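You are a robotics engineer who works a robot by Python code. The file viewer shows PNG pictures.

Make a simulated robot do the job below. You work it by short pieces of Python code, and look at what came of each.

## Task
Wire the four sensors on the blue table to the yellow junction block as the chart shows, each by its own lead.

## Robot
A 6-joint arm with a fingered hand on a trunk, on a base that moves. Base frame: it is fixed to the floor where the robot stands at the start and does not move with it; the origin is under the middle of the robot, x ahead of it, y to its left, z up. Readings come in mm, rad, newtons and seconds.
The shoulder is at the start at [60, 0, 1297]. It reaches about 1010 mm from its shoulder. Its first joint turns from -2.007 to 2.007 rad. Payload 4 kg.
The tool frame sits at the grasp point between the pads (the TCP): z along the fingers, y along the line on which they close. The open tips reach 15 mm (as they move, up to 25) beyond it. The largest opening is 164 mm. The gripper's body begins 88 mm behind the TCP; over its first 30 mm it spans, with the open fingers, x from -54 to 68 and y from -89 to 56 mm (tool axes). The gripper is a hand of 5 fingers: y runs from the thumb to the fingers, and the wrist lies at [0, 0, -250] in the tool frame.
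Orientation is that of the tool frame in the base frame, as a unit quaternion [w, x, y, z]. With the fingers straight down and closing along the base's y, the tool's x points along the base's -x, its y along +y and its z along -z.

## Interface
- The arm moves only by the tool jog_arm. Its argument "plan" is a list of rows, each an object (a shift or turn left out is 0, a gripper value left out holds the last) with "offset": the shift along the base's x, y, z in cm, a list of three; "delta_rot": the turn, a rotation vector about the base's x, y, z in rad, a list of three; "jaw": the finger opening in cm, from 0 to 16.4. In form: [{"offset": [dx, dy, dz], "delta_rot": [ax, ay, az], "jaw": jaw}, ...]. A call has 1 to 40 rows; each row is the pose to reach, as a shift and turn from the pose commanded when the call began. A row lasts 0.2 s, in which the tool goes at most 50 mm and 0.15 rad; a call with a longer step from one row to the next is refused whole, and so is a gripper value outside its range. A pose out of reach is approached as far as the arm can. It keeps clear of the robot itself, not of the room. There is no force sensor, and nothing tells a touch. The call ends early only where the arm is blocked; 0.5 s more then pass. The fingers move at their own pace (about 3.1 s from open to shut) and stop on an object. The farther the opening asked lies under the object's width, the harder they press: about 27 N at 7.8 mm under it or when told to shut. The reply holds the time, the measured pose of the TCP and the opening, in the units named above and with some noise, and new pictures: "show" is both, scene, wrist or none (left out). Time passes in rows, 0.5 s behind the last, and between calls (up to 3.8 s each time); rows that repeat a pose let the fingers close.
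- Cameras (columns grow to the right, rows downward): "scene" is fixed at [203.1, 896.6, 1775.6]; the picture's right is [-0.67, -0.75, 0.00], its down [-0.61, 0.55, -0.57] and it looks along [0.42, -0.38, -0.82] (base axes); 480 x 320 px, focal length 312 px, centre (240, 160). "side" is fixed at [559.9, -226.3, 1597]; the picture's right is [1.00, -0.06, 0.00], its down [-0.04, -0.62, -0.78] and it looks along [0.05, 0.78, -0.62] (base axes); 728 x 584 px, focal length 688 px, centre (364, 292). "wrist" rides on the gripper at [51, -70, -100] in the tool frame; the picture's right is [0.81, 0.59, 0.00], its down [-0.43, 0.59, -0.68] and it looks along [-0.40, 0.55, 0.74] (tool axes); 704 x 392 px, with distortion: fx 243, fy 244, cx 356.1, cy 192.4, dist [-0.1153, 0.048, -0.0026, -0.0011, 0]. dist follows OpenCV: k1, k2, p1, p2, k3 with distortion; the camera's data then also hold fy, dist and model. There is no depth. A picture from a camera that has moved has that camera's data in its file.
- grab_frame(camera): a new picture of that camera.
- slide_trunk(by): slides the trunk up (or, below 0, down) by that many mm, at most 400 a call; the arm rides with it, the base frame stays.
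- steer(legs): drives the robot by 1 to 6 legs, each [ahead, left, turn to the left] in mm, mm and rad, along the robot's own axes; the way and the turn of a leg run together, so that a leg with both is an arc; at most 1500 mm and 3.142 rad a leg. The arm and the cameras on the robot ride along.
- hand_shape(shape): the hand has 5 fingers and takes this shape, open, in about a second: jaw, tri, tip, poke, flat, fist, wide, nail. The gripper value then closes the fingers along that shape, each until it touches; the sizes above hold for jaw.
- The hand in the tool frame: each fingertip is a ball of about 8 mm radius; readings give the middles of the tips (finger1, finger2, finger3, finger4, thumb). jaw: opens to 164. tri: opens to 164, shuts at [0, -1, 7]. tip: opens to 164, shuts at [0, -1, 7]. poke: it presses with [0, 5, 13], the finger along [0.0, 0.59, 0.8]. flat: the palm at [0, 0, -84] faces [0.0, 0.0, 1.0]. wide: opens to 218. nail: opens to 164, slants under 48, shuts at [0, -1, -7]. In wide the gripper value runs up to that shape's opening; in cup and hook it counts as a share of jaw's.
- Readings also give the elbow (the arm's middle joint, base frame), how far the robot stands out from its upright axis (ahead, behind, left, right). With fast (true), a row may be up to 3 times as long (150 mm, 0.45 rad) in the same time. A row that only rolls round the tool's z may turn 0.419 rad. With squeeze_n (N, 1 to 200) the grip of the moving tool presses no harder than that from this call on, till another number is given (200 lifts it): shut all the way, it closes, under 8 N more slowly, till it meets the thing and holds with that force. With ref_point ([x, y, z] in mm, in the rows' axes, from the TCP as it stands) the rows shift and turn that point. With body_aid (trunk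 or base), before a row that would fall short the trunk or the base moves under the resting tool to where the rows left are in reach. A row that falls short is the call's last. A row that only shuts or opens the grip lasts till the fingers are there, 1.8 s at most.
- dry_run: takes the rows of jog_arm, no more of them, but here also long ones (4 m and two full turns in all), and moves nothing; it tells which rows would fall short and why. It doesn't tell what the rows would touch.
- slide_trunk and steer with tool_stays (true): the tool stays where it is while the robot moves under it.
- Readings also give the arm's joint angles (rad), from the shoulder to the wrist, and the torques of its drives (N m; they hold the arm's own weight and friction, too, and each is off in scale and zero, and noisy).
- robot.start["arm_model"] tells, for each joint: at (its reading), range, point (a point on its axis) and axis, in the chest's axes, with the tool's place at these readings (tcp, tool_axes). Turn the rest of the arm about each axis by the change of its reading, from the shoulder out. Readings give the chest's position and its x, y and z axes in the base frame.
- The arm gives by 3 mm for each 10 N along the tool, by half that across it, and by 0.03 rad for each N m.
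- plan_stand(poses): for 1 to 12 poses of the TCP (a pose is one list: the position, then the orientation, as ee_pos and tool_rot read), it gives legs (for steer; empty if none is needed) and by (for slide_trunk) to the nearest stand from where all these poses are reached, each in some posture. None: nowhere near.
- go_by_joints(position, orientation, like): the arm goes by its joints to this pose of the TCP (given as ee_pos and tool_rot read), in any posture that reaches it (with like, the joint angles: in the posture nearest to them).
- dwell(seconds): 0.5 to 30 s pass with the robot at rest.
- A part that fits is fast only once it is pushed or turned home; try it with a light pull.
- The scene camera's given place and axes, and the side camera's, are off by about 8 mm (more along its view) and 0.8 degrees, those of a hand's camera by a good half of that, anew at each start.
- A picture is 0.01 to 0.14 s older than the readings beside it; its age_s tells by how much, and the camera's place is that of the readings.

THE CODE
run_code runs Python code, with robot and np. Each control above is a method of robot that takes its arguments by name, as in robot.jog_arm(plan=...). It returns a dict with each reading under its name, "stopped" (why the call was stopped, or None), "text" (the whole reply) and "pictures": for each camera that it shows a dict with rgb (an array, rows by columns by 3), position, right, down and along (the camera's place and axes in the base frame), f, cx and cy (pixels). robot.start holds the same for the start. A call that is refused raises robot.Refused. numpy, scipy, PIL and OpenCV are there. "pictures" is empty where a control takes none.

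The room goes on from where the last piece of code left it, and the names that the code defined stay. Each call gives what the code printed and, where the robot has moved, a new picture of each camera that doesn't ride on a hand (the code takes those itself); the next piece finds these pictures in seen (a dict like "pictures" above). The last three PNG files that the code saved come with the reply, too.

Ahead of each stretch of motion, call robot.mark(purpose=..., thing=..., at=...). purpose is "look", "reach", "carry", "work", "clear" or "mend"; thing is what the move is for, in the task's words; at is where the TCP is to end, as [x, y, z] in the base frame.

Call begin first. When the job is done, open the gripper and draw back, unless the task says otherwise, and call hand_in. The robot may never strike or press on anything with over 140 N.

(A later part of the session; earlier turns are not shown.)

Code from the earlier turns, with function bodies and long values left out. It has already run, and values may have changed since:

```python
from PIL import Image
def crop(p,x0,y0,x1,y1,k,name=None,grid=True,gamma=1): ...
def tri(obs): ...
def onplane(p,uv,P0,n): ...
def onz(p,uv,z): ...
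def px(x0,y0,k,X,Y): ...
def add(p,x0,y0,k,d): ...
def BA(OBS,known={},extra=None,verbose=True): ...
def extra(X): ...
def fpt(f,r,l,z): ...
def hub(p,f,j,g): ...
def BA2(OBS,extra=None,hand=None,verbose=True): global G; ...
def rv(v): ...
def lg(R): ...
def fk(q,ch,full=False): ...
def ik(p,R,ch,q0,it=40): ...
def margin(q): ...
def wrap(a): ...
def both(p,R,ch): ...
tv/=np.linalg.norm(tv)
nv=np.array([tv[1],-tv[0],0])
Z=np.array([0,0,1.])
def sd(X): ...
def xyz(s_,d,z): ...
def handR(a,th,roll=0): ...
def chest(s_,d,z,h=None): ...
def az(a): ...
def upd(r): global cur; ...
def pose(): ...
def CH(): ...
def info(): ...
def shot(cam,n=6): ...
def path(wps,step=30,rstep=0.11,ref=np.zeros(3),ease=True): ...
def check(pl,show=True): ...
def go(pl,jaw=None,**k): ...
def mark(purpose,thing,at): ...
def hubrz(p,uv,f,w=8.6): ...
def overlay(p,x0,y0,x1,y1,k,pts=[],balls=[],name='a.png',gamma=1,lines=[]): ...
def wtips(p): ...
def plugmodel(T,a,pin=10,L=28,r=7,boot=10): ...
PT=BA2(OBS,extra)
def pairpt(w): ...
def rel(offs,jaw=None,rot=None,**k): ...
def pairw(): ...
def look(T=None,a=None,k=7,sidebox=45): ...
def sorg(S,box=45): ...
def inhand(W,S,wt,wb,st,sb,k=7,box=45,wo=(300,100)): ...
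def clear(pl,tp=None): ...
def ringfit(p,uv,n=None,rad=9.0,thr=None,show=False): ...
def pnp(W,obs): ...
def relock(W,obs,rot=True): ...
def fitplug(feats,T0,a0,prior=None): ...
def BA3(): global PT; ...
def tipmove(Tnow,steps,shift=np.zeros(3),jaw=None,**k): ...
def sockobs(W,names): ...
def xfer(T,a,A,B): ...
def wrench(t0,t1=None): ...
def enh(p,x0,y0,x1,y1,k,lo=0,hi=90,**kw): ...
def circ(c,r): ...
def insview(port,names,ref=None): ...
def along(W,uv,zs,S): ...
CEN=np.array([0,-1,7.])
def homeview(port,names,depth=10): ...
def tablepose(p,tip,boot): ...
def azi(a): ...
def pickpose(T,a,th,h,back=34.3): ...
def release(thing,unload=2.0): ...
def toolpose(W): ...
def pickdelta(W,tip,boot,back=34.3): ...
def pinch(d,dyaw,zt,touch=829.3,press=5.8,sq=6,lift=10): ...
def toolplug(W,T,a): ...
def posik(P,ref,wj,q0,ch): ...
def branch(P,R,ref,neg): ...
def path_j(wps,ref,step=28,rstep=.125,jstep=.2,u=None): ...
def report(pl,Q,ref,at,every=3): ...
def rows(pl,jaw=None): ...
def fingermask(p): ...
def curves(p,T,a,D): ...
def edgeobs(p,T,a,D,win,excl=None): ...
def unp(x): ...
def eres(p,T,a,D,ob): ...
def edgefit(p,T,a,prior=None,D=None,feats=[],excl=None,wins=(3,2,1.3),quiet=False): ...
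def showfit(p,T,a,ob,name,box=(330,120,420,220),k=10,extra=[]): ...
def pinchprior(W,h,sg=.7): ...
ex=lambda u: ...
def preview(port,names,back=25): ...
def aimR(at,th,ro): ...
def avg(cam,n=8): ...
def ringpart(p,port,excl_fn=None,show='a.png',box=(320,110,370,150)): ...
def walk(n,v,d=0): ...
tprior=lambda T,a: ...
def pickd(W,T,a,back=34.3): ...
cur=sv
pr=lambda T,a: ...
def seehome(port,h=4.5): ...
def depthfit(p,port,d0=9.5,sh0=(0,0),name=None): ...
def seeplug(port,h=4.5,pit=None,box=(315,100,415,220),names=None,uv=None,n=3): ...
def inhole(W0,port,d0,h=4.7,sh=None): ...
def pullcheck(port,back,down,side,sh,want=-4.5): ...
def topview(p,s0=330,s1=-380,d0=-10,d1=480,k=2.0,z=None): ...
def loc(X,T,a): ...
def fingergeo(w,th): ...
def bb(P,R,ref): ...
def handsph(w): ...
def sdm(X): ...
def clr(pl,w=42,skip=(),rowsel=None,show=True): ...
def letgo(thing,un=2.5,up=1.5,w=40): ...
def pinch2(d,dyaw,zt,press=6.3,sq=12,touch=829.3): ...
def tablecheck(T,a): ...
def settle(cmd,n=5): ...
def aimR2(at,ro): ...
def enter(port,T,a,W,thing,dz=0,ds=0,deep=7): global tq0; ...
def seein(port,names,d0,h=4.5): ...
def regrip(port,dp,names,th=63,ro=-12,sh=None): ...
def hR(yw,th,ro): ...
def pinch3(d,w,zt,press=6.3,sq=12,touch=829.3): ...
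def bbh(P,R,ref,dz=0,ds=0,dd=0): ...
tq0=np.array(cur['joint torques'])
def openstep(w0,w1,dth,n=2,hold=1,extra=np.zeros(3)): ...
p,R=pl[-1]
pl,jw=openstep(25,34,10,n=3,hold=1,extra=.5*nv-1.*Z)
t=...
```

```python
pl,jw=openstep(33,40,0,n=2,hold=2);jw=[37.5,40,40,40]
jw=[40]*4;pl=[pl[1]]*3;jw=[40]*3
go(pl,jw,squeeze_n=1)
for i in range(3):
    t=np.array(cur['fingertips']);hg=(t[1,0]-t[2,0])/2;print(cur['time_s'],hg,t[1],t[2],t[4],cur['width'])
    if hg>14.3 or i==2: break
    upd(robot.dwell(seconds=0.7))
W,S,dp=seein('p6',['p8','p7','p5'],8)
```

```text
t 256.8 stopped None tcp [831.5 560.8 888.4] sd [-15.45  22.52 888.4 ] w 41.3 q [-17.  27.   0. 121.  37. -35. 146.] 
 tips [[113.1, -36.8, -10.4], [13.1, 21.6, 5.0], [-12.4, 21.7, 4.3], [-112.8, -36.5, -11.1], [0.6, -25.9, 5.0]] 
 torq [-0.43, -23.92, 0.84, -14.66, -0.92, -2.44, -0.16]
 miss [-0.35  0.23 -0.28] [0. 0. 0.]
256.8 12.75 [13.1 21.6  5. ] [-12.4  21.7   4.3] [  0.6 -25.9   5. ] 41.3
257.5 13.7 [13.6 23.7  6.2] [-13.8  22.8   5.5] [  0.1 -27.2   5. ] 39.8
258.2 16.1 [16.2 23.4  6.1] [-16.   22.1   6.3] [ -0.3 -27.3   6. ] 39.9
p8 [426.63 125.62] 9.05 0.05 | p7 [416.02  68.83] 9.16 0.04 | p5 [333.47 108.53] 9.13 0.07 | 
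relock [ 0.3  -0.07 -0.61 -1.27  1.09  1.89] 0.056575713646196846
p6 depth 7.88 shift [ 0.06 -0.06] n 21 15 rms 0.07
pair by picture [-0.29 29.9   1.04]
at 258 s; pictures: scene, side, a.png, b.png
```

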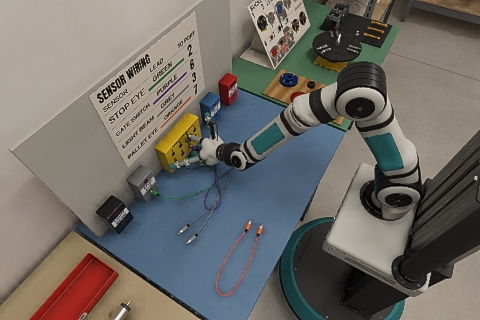

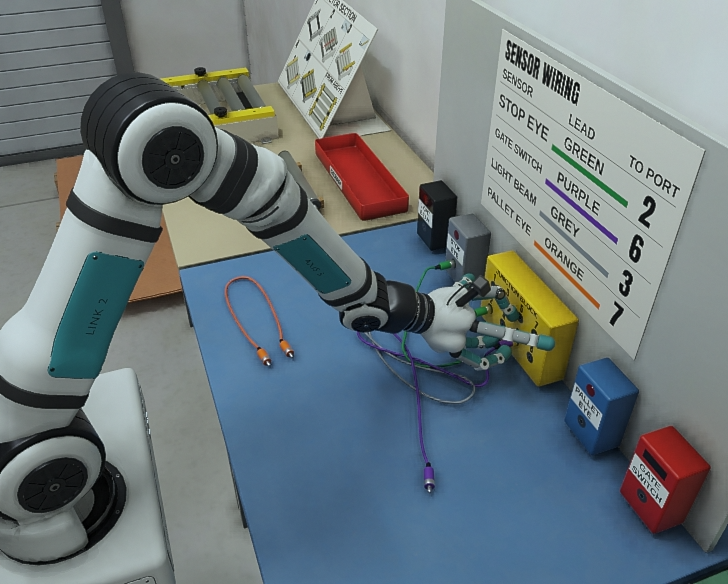

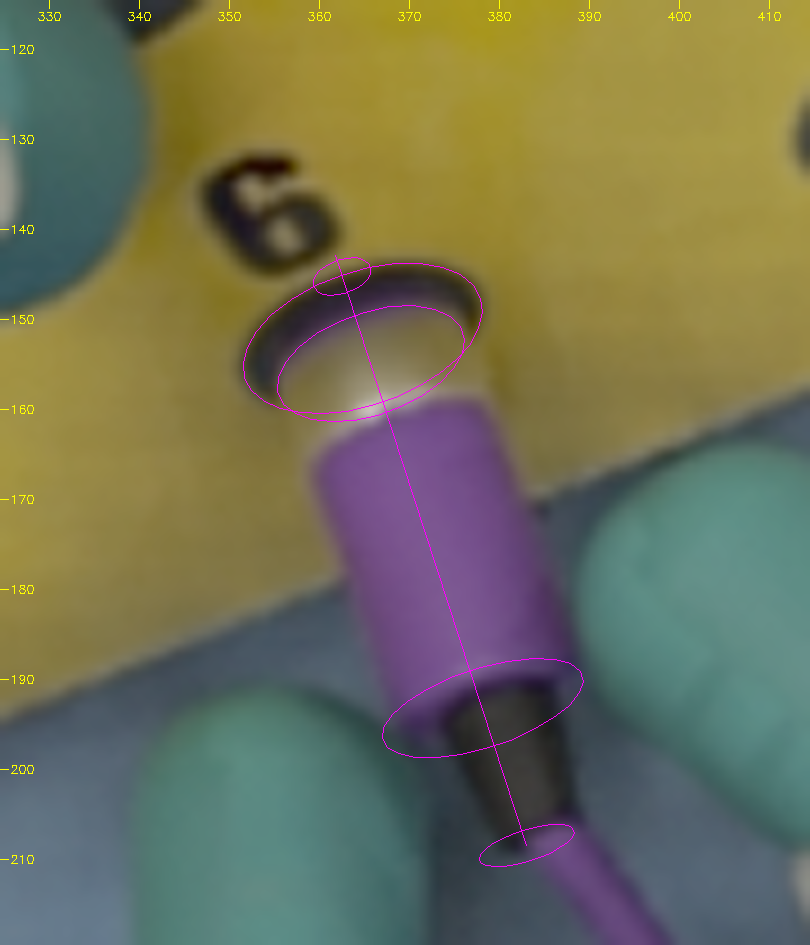

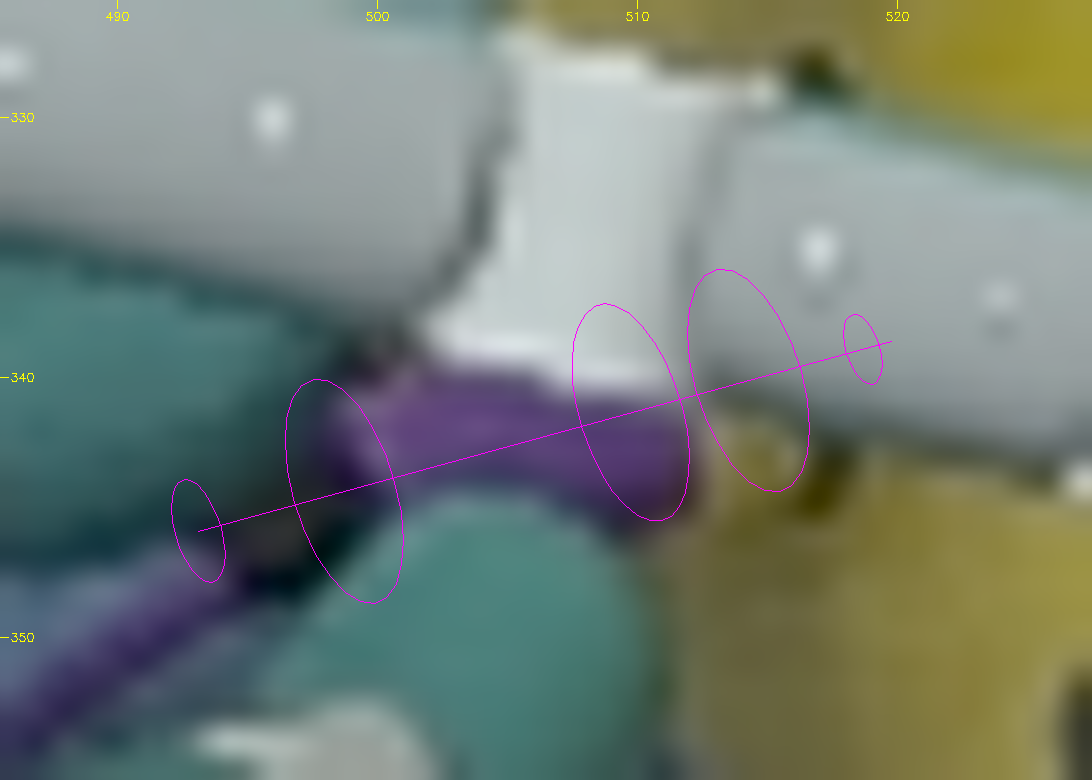

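```python
def totripod(port,dp,W,th=63,ro=-12,w0=40):
    p0,R0=pose();C0=p0+R0@CEN;off=toolpose(W)[0]-p0
    Rt=handR(nv,np.radians(th),np.radians(ro));Pt=PT[port]-(29.3-dp)*nv-off;w=lg(Rt@R0.T)
    pl=[]
    for f,bk in((.15,2.5),(.5,2.5),(.85,1),(1,0)):
        Rr=rv(w*f)@R0;pl.append((C0+(Pt-C0)*f-bk*nv-Rr@CEN,Rr))
    check(pl);clr(pl,w0,skip=[port]);return pl
pl=totripod('p6',dp,W)
mark('mend','purple lead plug in port 6',pl[-1][0])
go(pl,[40,40,40,36.5])
W,S,dp=seein('p6',['p8','p7','p5'],8)
e,R=toolpose(W);print('CEN',sd(e+R@CEN)-sd(PT['p6']))
```

```text
rows 4 margin deg 25.1 err 0.0 max dq 0.02 min|j6| 36.0 end q [-18.  29.   0. 121.  37. -37. 147.] wrist min d,z 250.0 977.0
clear: {'table': (4.9, 3, 'f3'), 'block': (2.4, 3, 'th'), 'plug_p2': (13.8, 3, 'f4')}
t 259.5 stopped None tcp [832.4 555.3 868.6] sd [-20.98  23.27 868.6 ] w 36.5 q [-17.  29.   0. 120.  36. -37. 147.] 
 tips [[113.2, -35.3, -11.3], [14.6, 21.7, 6.9], [-17.0, 20.9, 6.7], [-112.8, -36.5, -11.1], [-0.1, -23.9, 5.2]] 
 torq [-0.15, -19.67, 0.83, -9.23, -0.26, -1.12, -0.1]
 miss [4.44 0.27 2.12] [-0.12 -0.35 -0.09]
p8 [416.09 111.4 ] 9.21 0.01 | p7 [400.03  39.04] 9.29 0.01 | p5 [306.06  87.84] 9.23 0.05 | 
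relock [ 1.02  0.78 -1.11 -1.38  0.38  1.2 ] 0.027914545660053136
p6 depth 7.93 shift [-0.11  0.02] n 13 15 rms 0.14
pair by picture [ -3.08  27.61 -17.28]
CEN [-0.1  17.37  2.34]
at 259 s; pictures: scene, side, a.png, b.png
```

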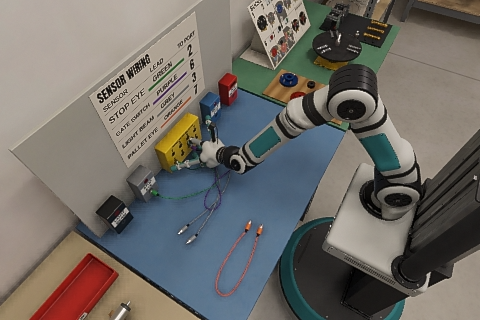

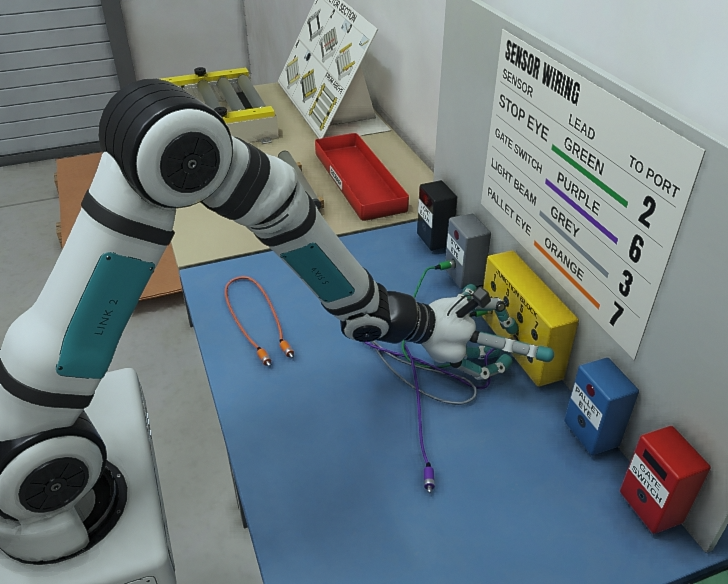

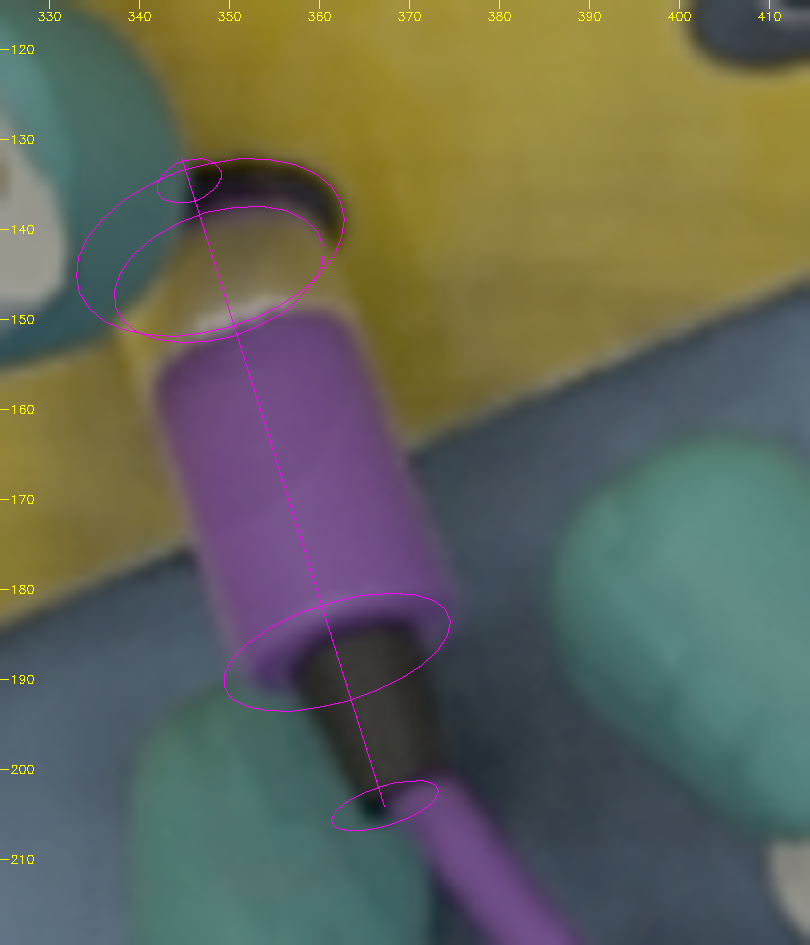

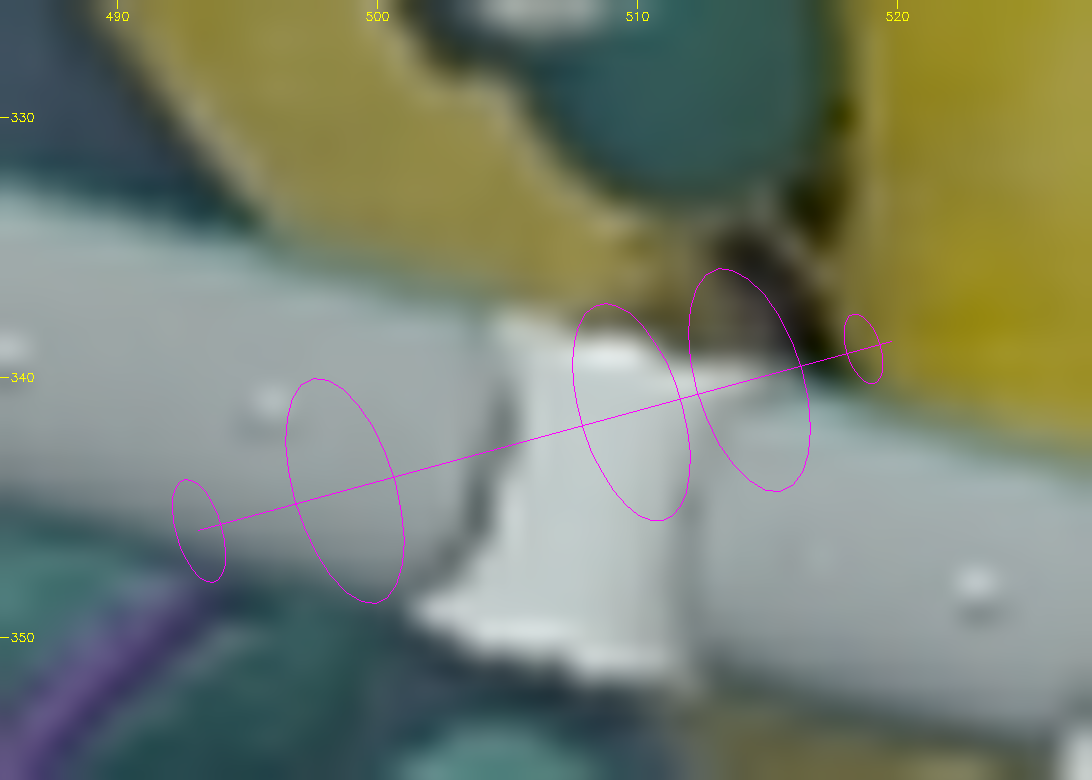

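```python
p0,R0=pose();C0=p0+R0@CEN;e,R=toolpose(W);dC=PT['p6']-21.6*nv-.3*Z-(e+R@CEN)
Rt=hR(0,63,-4);w=lg(Rt@R0.T)
pl=[(C0+dC*f-rv(w*g)@R0@CEN,rv(w*g)@R0) for f,g in((.6,.35),(.9,.75),(1,1),(1,1),(1,1),(1,1))];jw=[36.5,36.5,33,26,17,0]
m,Q=check(pl);clr(pl[:3],36,skip=['p6']);p,R=pl[-1];print(sd(p+R@[-89,-29,5]))
if m>np.radians(3):
    mark('mend','purple lead plug in port 6',pl[-1][0])
    go(pl,jw,squeeze_n=15);tq0=np.array(cur['joint torques'])
    W,S,dp=seein('p6',['p8','p7','p5'],8)
```

```text
rows 6 margin deg 11.5 err 0.0 max dq 0.1 min|j6| 36.0 end q [-15.  28.   0. 122.  28. -36. 160.] wrist min d,z 249.0 978.0
clear: {'table': (7.5, 0, 'f3'), 'block': (1.6, 0, 'th'), 'plug_p2': (16.4, 0, 'f4')}
[ 69.22   9.87 883.34]
t 262.5 stopped None tcp [829.9 555.4 866.5] sd [-20.15  25.63 866.5 ] w 17.5 q [-15.  28.   0. 122.  28. -35. 160.] 
 tips [[104.0, -34.2, -3.1], [7.9, 10.9, 4.7], [-8.1, 11.8, 4.8], [-104.5, -34.5, -3.1], [-0.4, -14.1, 5.6]] 
 torq [-1.01, -18.48, 0.75, -7.07, -0.22, -0.85, -0.04]
 miss [1.47 1.55 0.46] [-0.33  0.22  0.27]
p8 [411.52  98.36] 9.01 0.02 | p7 [376.63  26.44] 9.09 0.01 | p5 [290.05  87.66] 9.07 0.03 | 
relock [-0.62  0.71  0.14  0.31  1.55 -0.  ] 0.027700844946764395
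p6 depth 8.87 shift [-0.48 -0.02] n 15 5 rms 0.12
pair by picture [-0.74 28.32 -9.56]
at 263 s; pictures: scene, side, a.png, b.png
```

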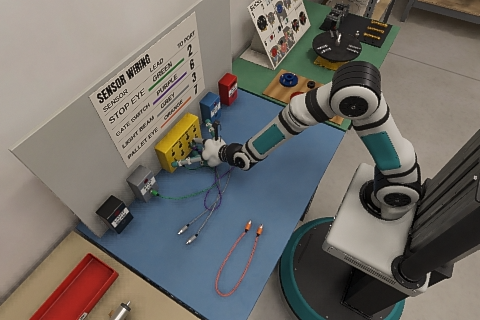

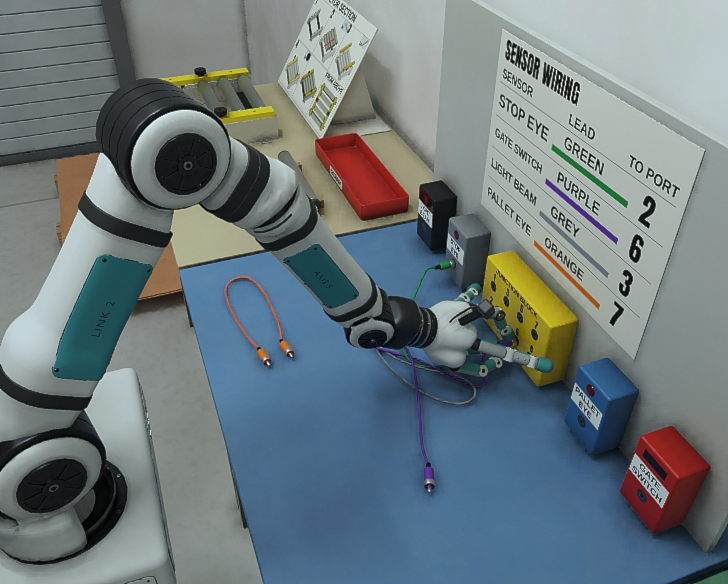

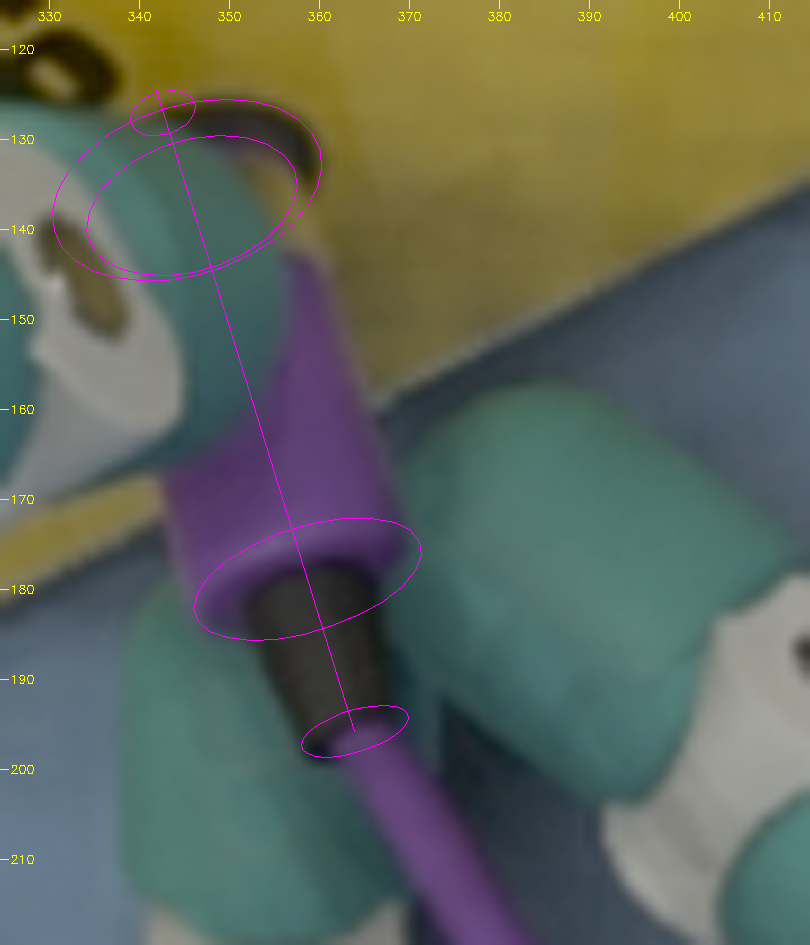

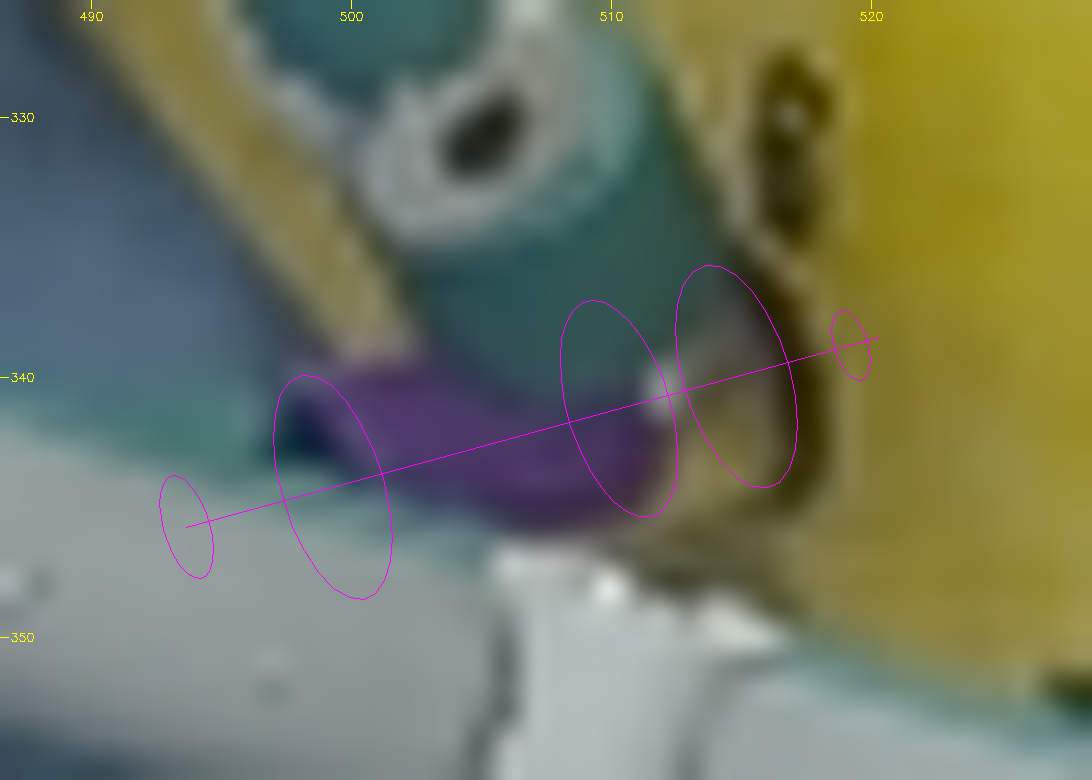

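```python
mark('work','purple lead plug into port 6',pose()[0]+3*nv)
v=11*nv+2*Z
rel([v*.3,v*.6,v*.85,v]);wrench(tq0)
W,S,dp=seein('p6',['p8','p7','p5'],9.7)
```

```text
t 263.6 stopped None tcp [834.4 556.8 867.9] sd [-20.13  20.92 867.9 ] w 17.9 q [-15.  28.   0. 121.  27. -34. 160.] 
 tips [[90.8, -29.5, 4.1], [7.9, 10.9, 4.7], [-9.1, 11.8, 6.0], [-95.3, -29.6, 3.1], [-0.2, -11.3, 2.8]] 
 torq [0.65, -20.12, 0.73, -11.63, -0.14, -1.56, -0.01]
force by hand: push 10.9 left -0.7 up -2.3
p8 [417.06 107.89] 9.2 0.01 | p7 [384.47  39.23] 9.28 0.02 | p5 [295.86  98.92] 9.22 0.02 | 
relock [ 0.88  0.51 -0.01  0.49  0.84 -0.57] 0.018916928305586115
p6 depth 10.16 shift [-2.2  -0.41] n 15 5 rms 0.41
pair by picture [-0.04 22.46 -7.73]
at 264 s; pictures: scene, side, a.png, b.png
```

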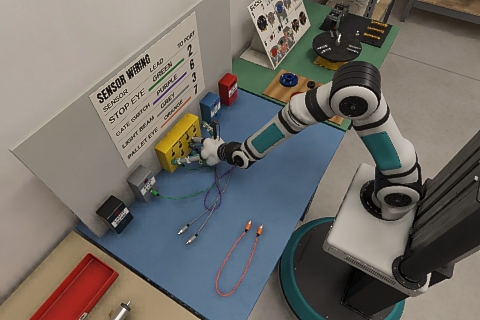

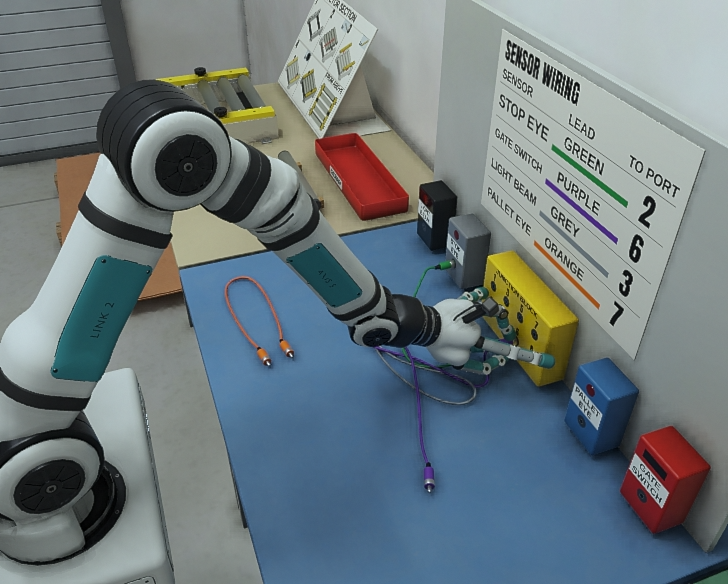

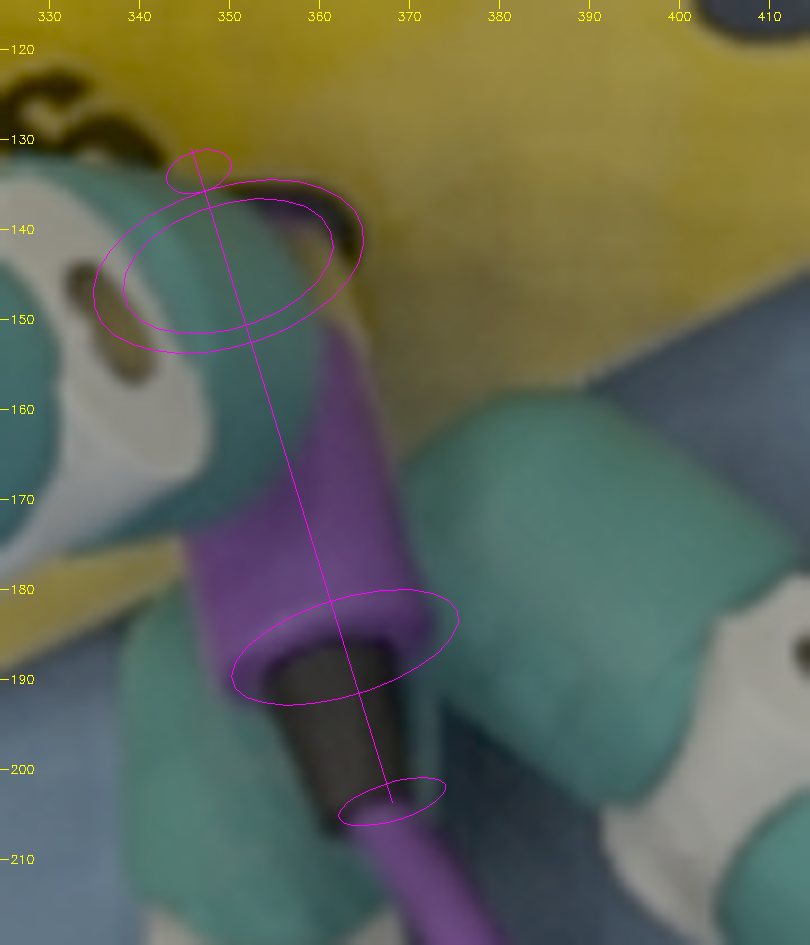

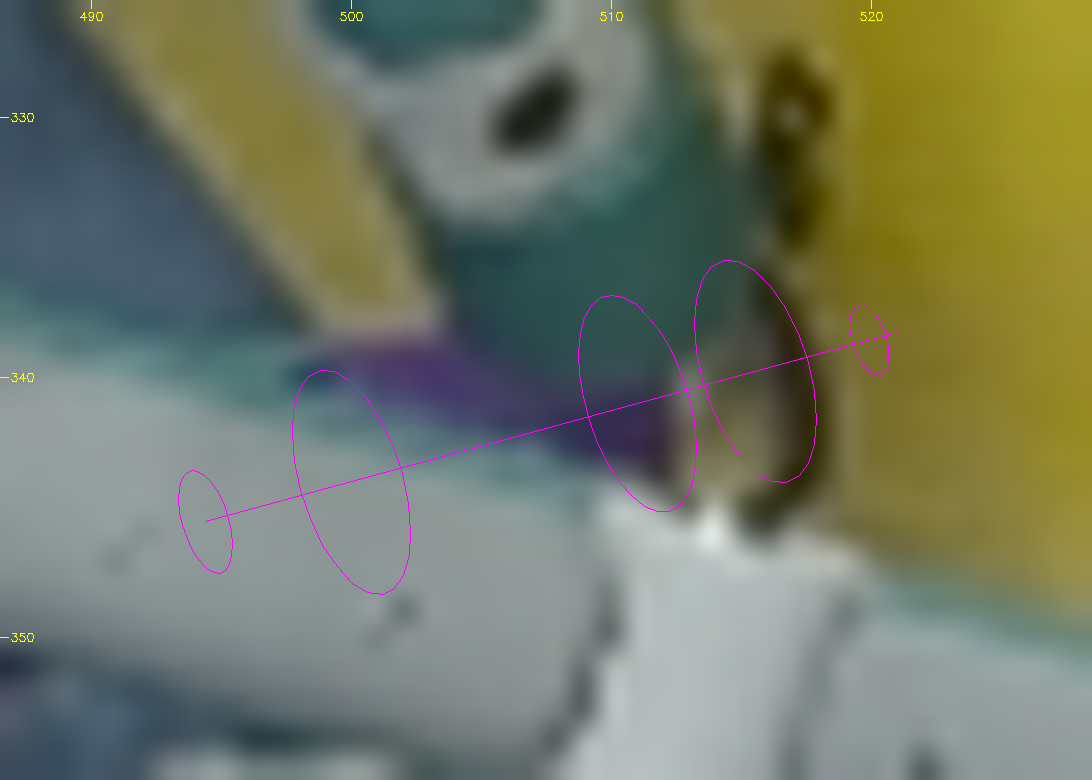

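```python
Wa,Sa=W,S
v=5*nv-.3*Z-.4*tv
rel([v*.5,v]);wrench(tq0)
W,S,dp=seein('p6',['p8','p7','p5'],9.7)
Image.fromarray(np.hstack([crop(P_,503,331,523,349,26,gamma=.7) for P_ in (Sa,S)])).save('c.png')
```

```text
t 264.5 stopped None tcp [835.2 556.9 869.4] sd [-20.26  20.12 869.4 ] w 17.9 q [-14.  29.   0. 120.  25. -34. 161.] 
 tips [[90.1, -28.6, 5.3], [8.8, 12.1, 4.8], [-9.1, 11.8, 6.0], [-95.7, -29.3, 3.0], [0.2, -10.7, 3.0]] 
 torq [0.53, -19.18, 0.91, -14.15, -0.24, -1.63, 0.11]
force by hand: push 19.9 left 0.8 up -6.4
p8 [419.16 110.82] 9.19 0.01 | p7 [386.73  42.78] 9.27 0.03 | p5 [297.29 101.66] 9.19 0.01 | 
relock [ 0.98 -0.66 -0.65  0.34  0.64  0.08] 0.01977255194658767
p6 depth 10.18 shift [-2.66 -0.63] n 14 4 rms 0.29
pair by picture [-0.46 21.12 -7.87]
at 264 s; pictures: scene, side, a.png, b.png, c.png
```

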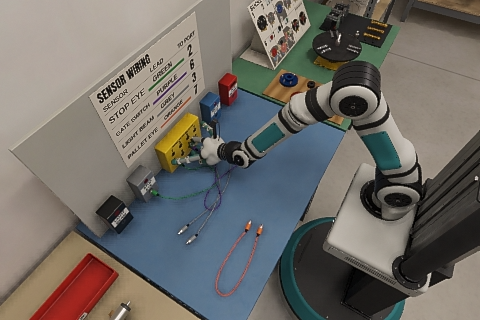

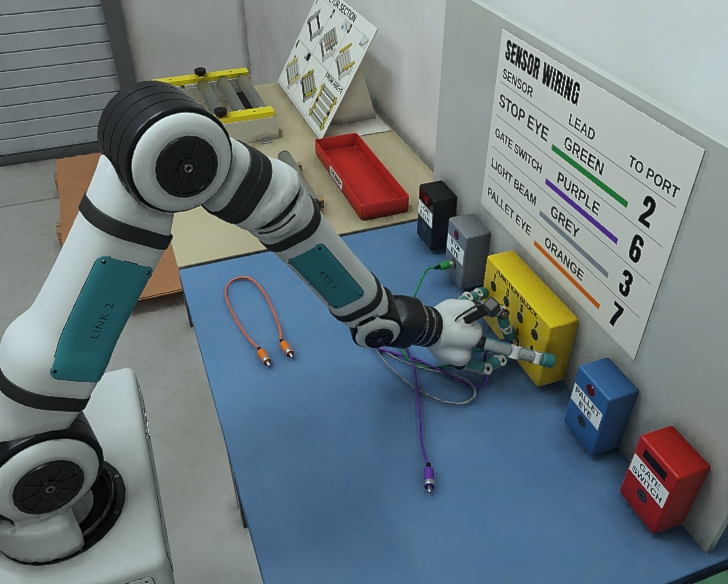

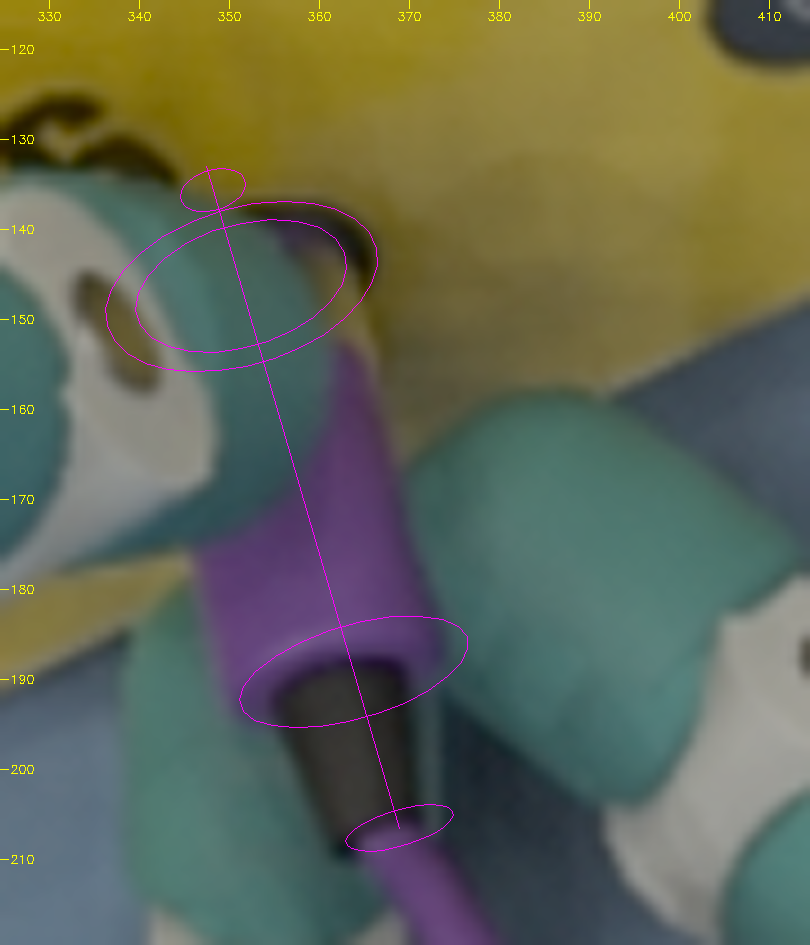

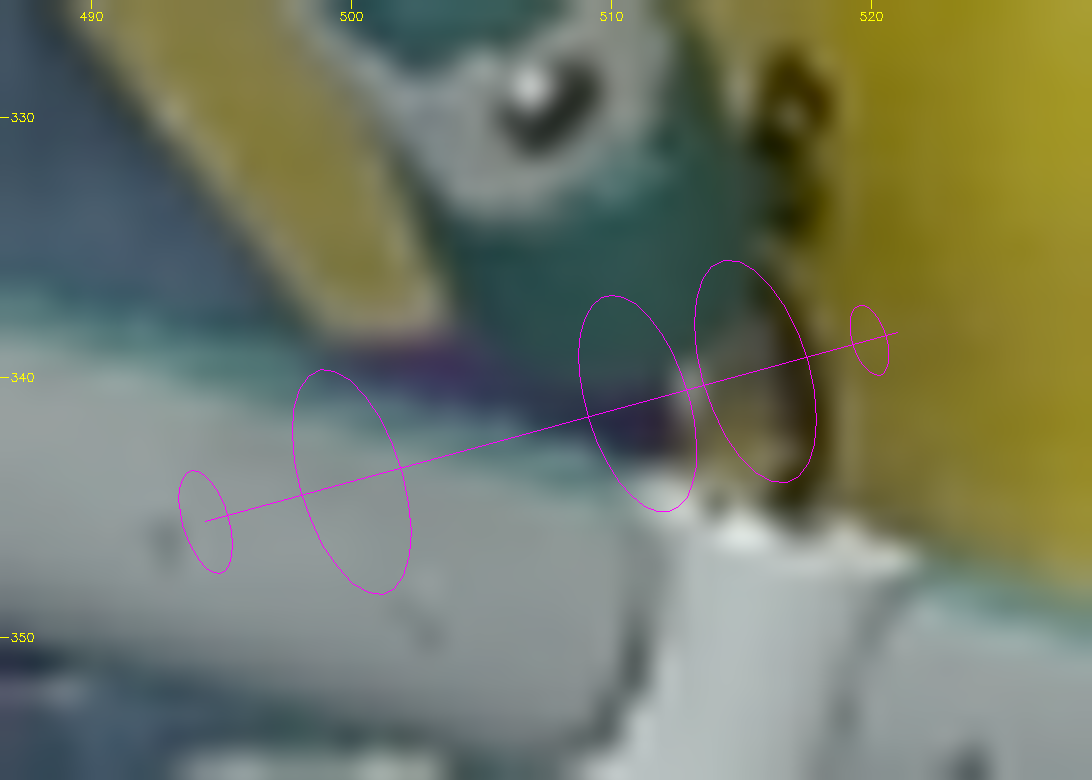

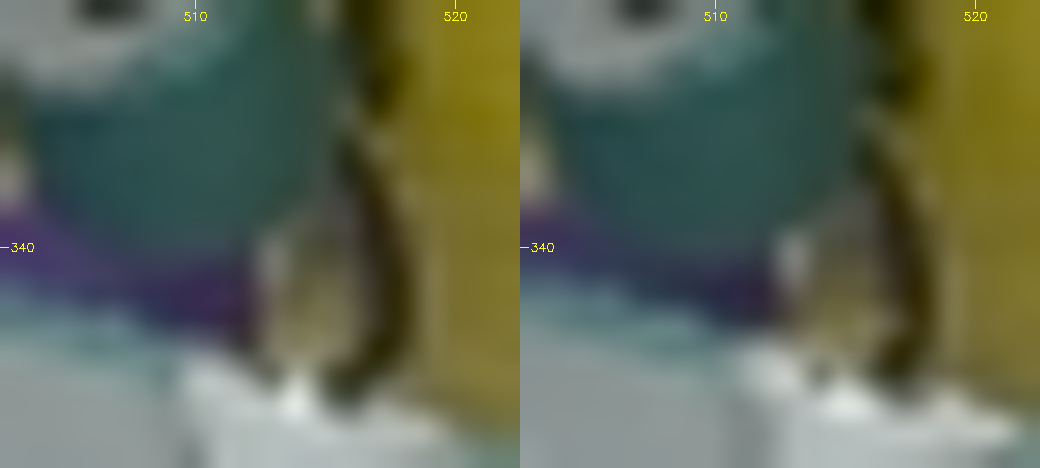

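```python
mark('work','purple lead plug in port 6, light pull',pose()[0]-11*nv)
F,dp,Wp=pullcheck('p6',11.5,1.5,0,np.array([-.5,0.]))
W,S,dp=seein('p6',['p8','p7','p5'],9.7)
```

```text
t 265.4 stopped None tcp [834.2 555.9 868.7] sd [-20.93  21.37 868.7 ] w 17.3 q [-15.  28.   0. 121.  26. -35. 161.] 
 tips [[89.0, -29.1, 5.1], [8.9, 10.6, 6.1], [-9.1, 11.8, 6.0], [-94.4, -30.3, 3.2], [-0.3, -11.4, 3.4]] 
 torq [-1.43, -15.93, 0.87, -5.63, 0.18, 0.02, -0.03]
force by hand: push -1.0 left -0.3 up -3.5
t 265.8 stopped None tcp [833.8 555.8 868.7] sd [-20.91  21.78 868.7 ] w 17.1 q [-15.  28.   0. 121.  26. -35. 161.] 
 tips [[89.0, -29.1, 5.1], [8.9, 10.6, 6.1], [-9.1, 11.8, 6.0], [-93.6, -29.0, 3.1], [-0.3, -11.4, 3.4]] 
 torq [-1.14, -17.02, 0.85, -4.28, 0.21, 0.1, -0.01]
force by hand: push -5.7 left -1.1 up -1.3
p6 depth 9.71 shift [-1.48  0.05] n 12 5 rms 0.17
p8 [417.54 107.54] 9.14 0.06 | p7 [384.35  37.9 ] 9.23 0.04 | p5 [296.18  97.67] 9.18 0.02 | 
relock [ 0.71 -0.25 -1.1   0.1   0.99 -0.22] 0.01959038026696192
p6 depth 10.53 shift [-1.74 -0.41] n 15 5 rms 0.25
pair by picture [-0.23 21.76 -8.02]
at 266 s; pictures: scene, side, a.png, b.png
```

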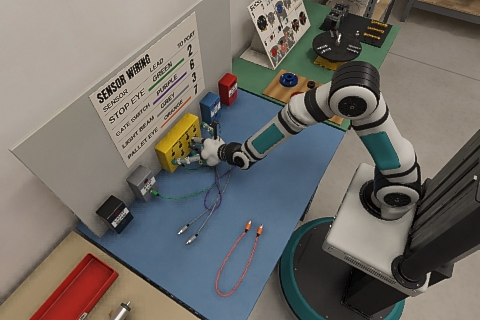

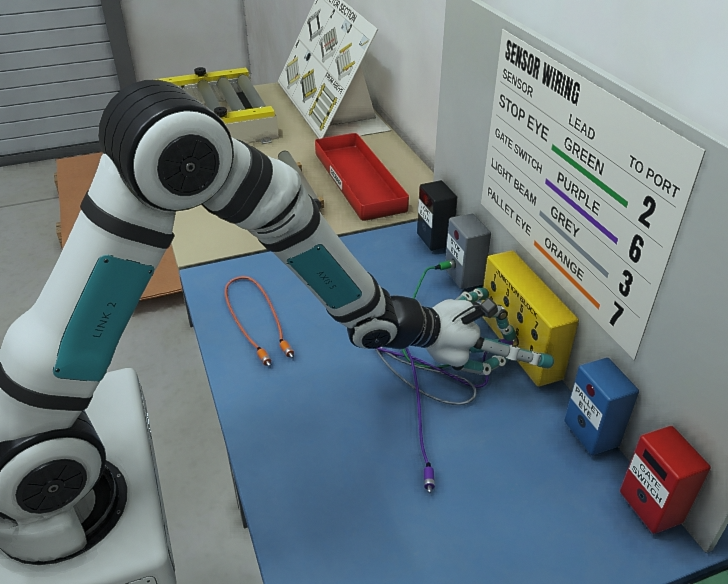

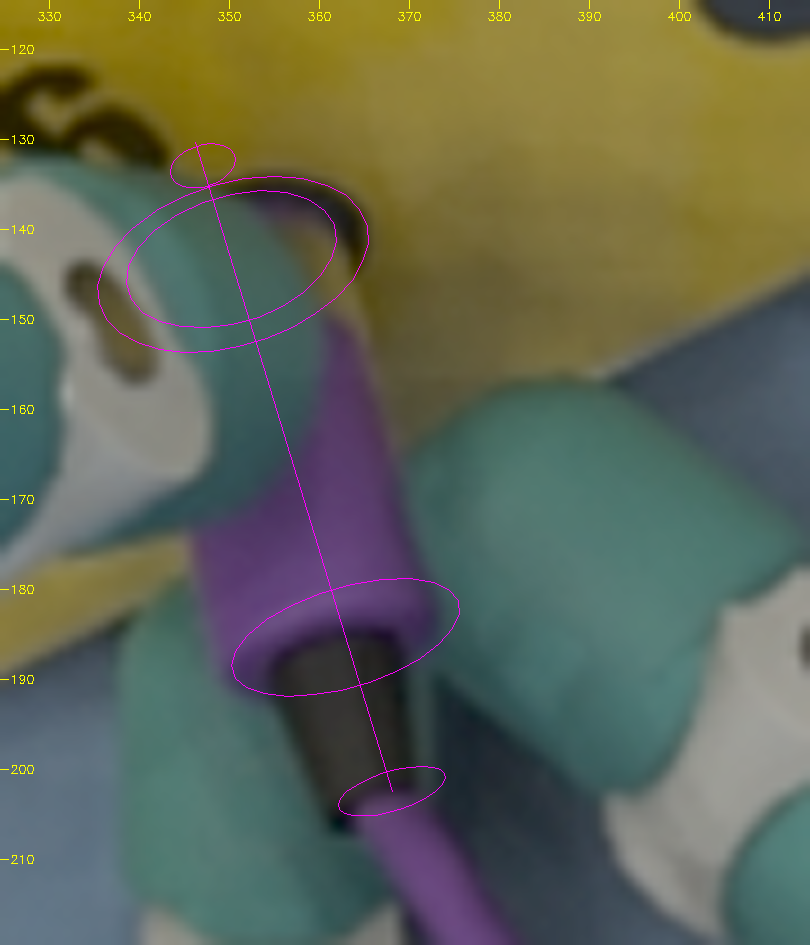

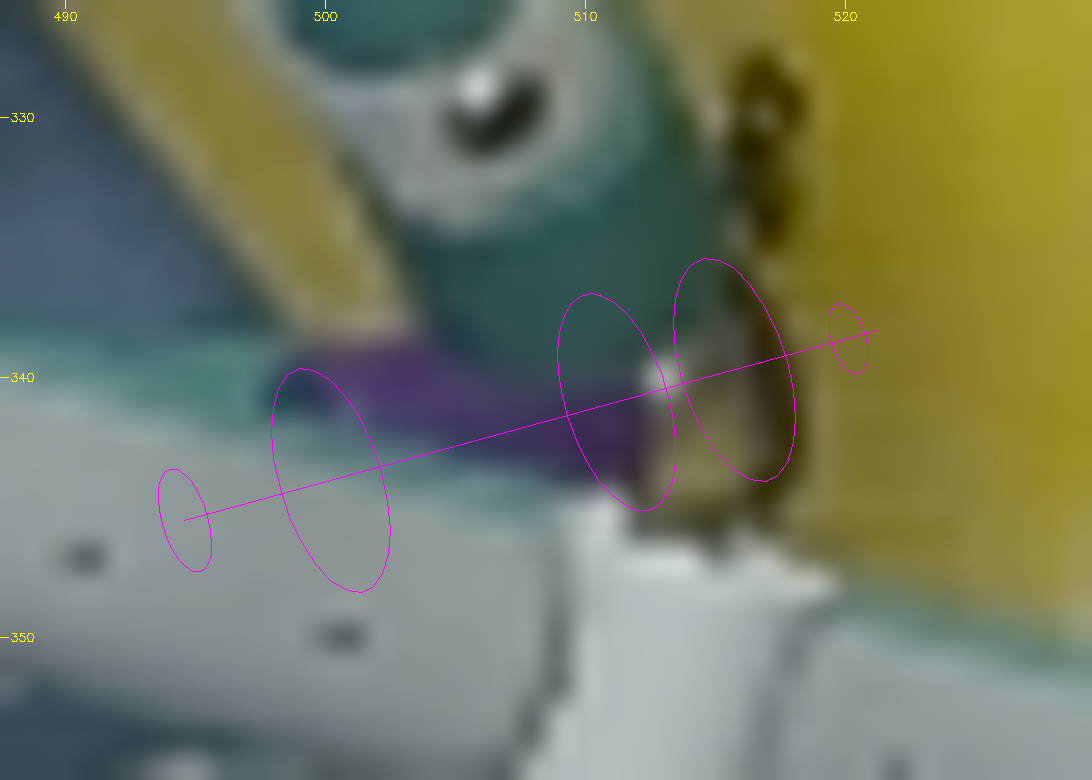

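```python
ok=letgo('purple lead plug in port 6',un=2.,up=0.5)
W,S,dp=seein('p6',['p8','p7','p5'],9.7)
```

```text
t 267.5 stopped None tcp [827.4 553.9 868. ] sd [-20.86  28.46 868.  ] w 42.7 q [-15.  28.   0. 122.  28. -35. 160.] 
 tips [[111.8, -37.2, -9.9], [19.6, 25.6, 5.6], [-15.7, 23.2, 6.8], [-113.1, -37.7, -11.3], [0.3, -27.7, 7.4]] 
 torq [-1.05, -20.18, 0.78, -7.27, -0.15, -1.14, -0.08]
let go True
p8 [410.54  96.01] 9.05 0.05 | p7 [375.78  24.92] 9.15 0.04 | p5 [291.42  85.13] 9.11 0.03 | 
relock [ 0.28 -1.22 -0.61  0.11  0.76 -1.57] 0.022823781959900202
p6 depth 9.53 shift [-0.2   0.04] n 12 15 rms 0.07
pair by picture [ -3.5   35.69 -20.31]
at 267 s; pictures: scene, side, a.png, b.png
```

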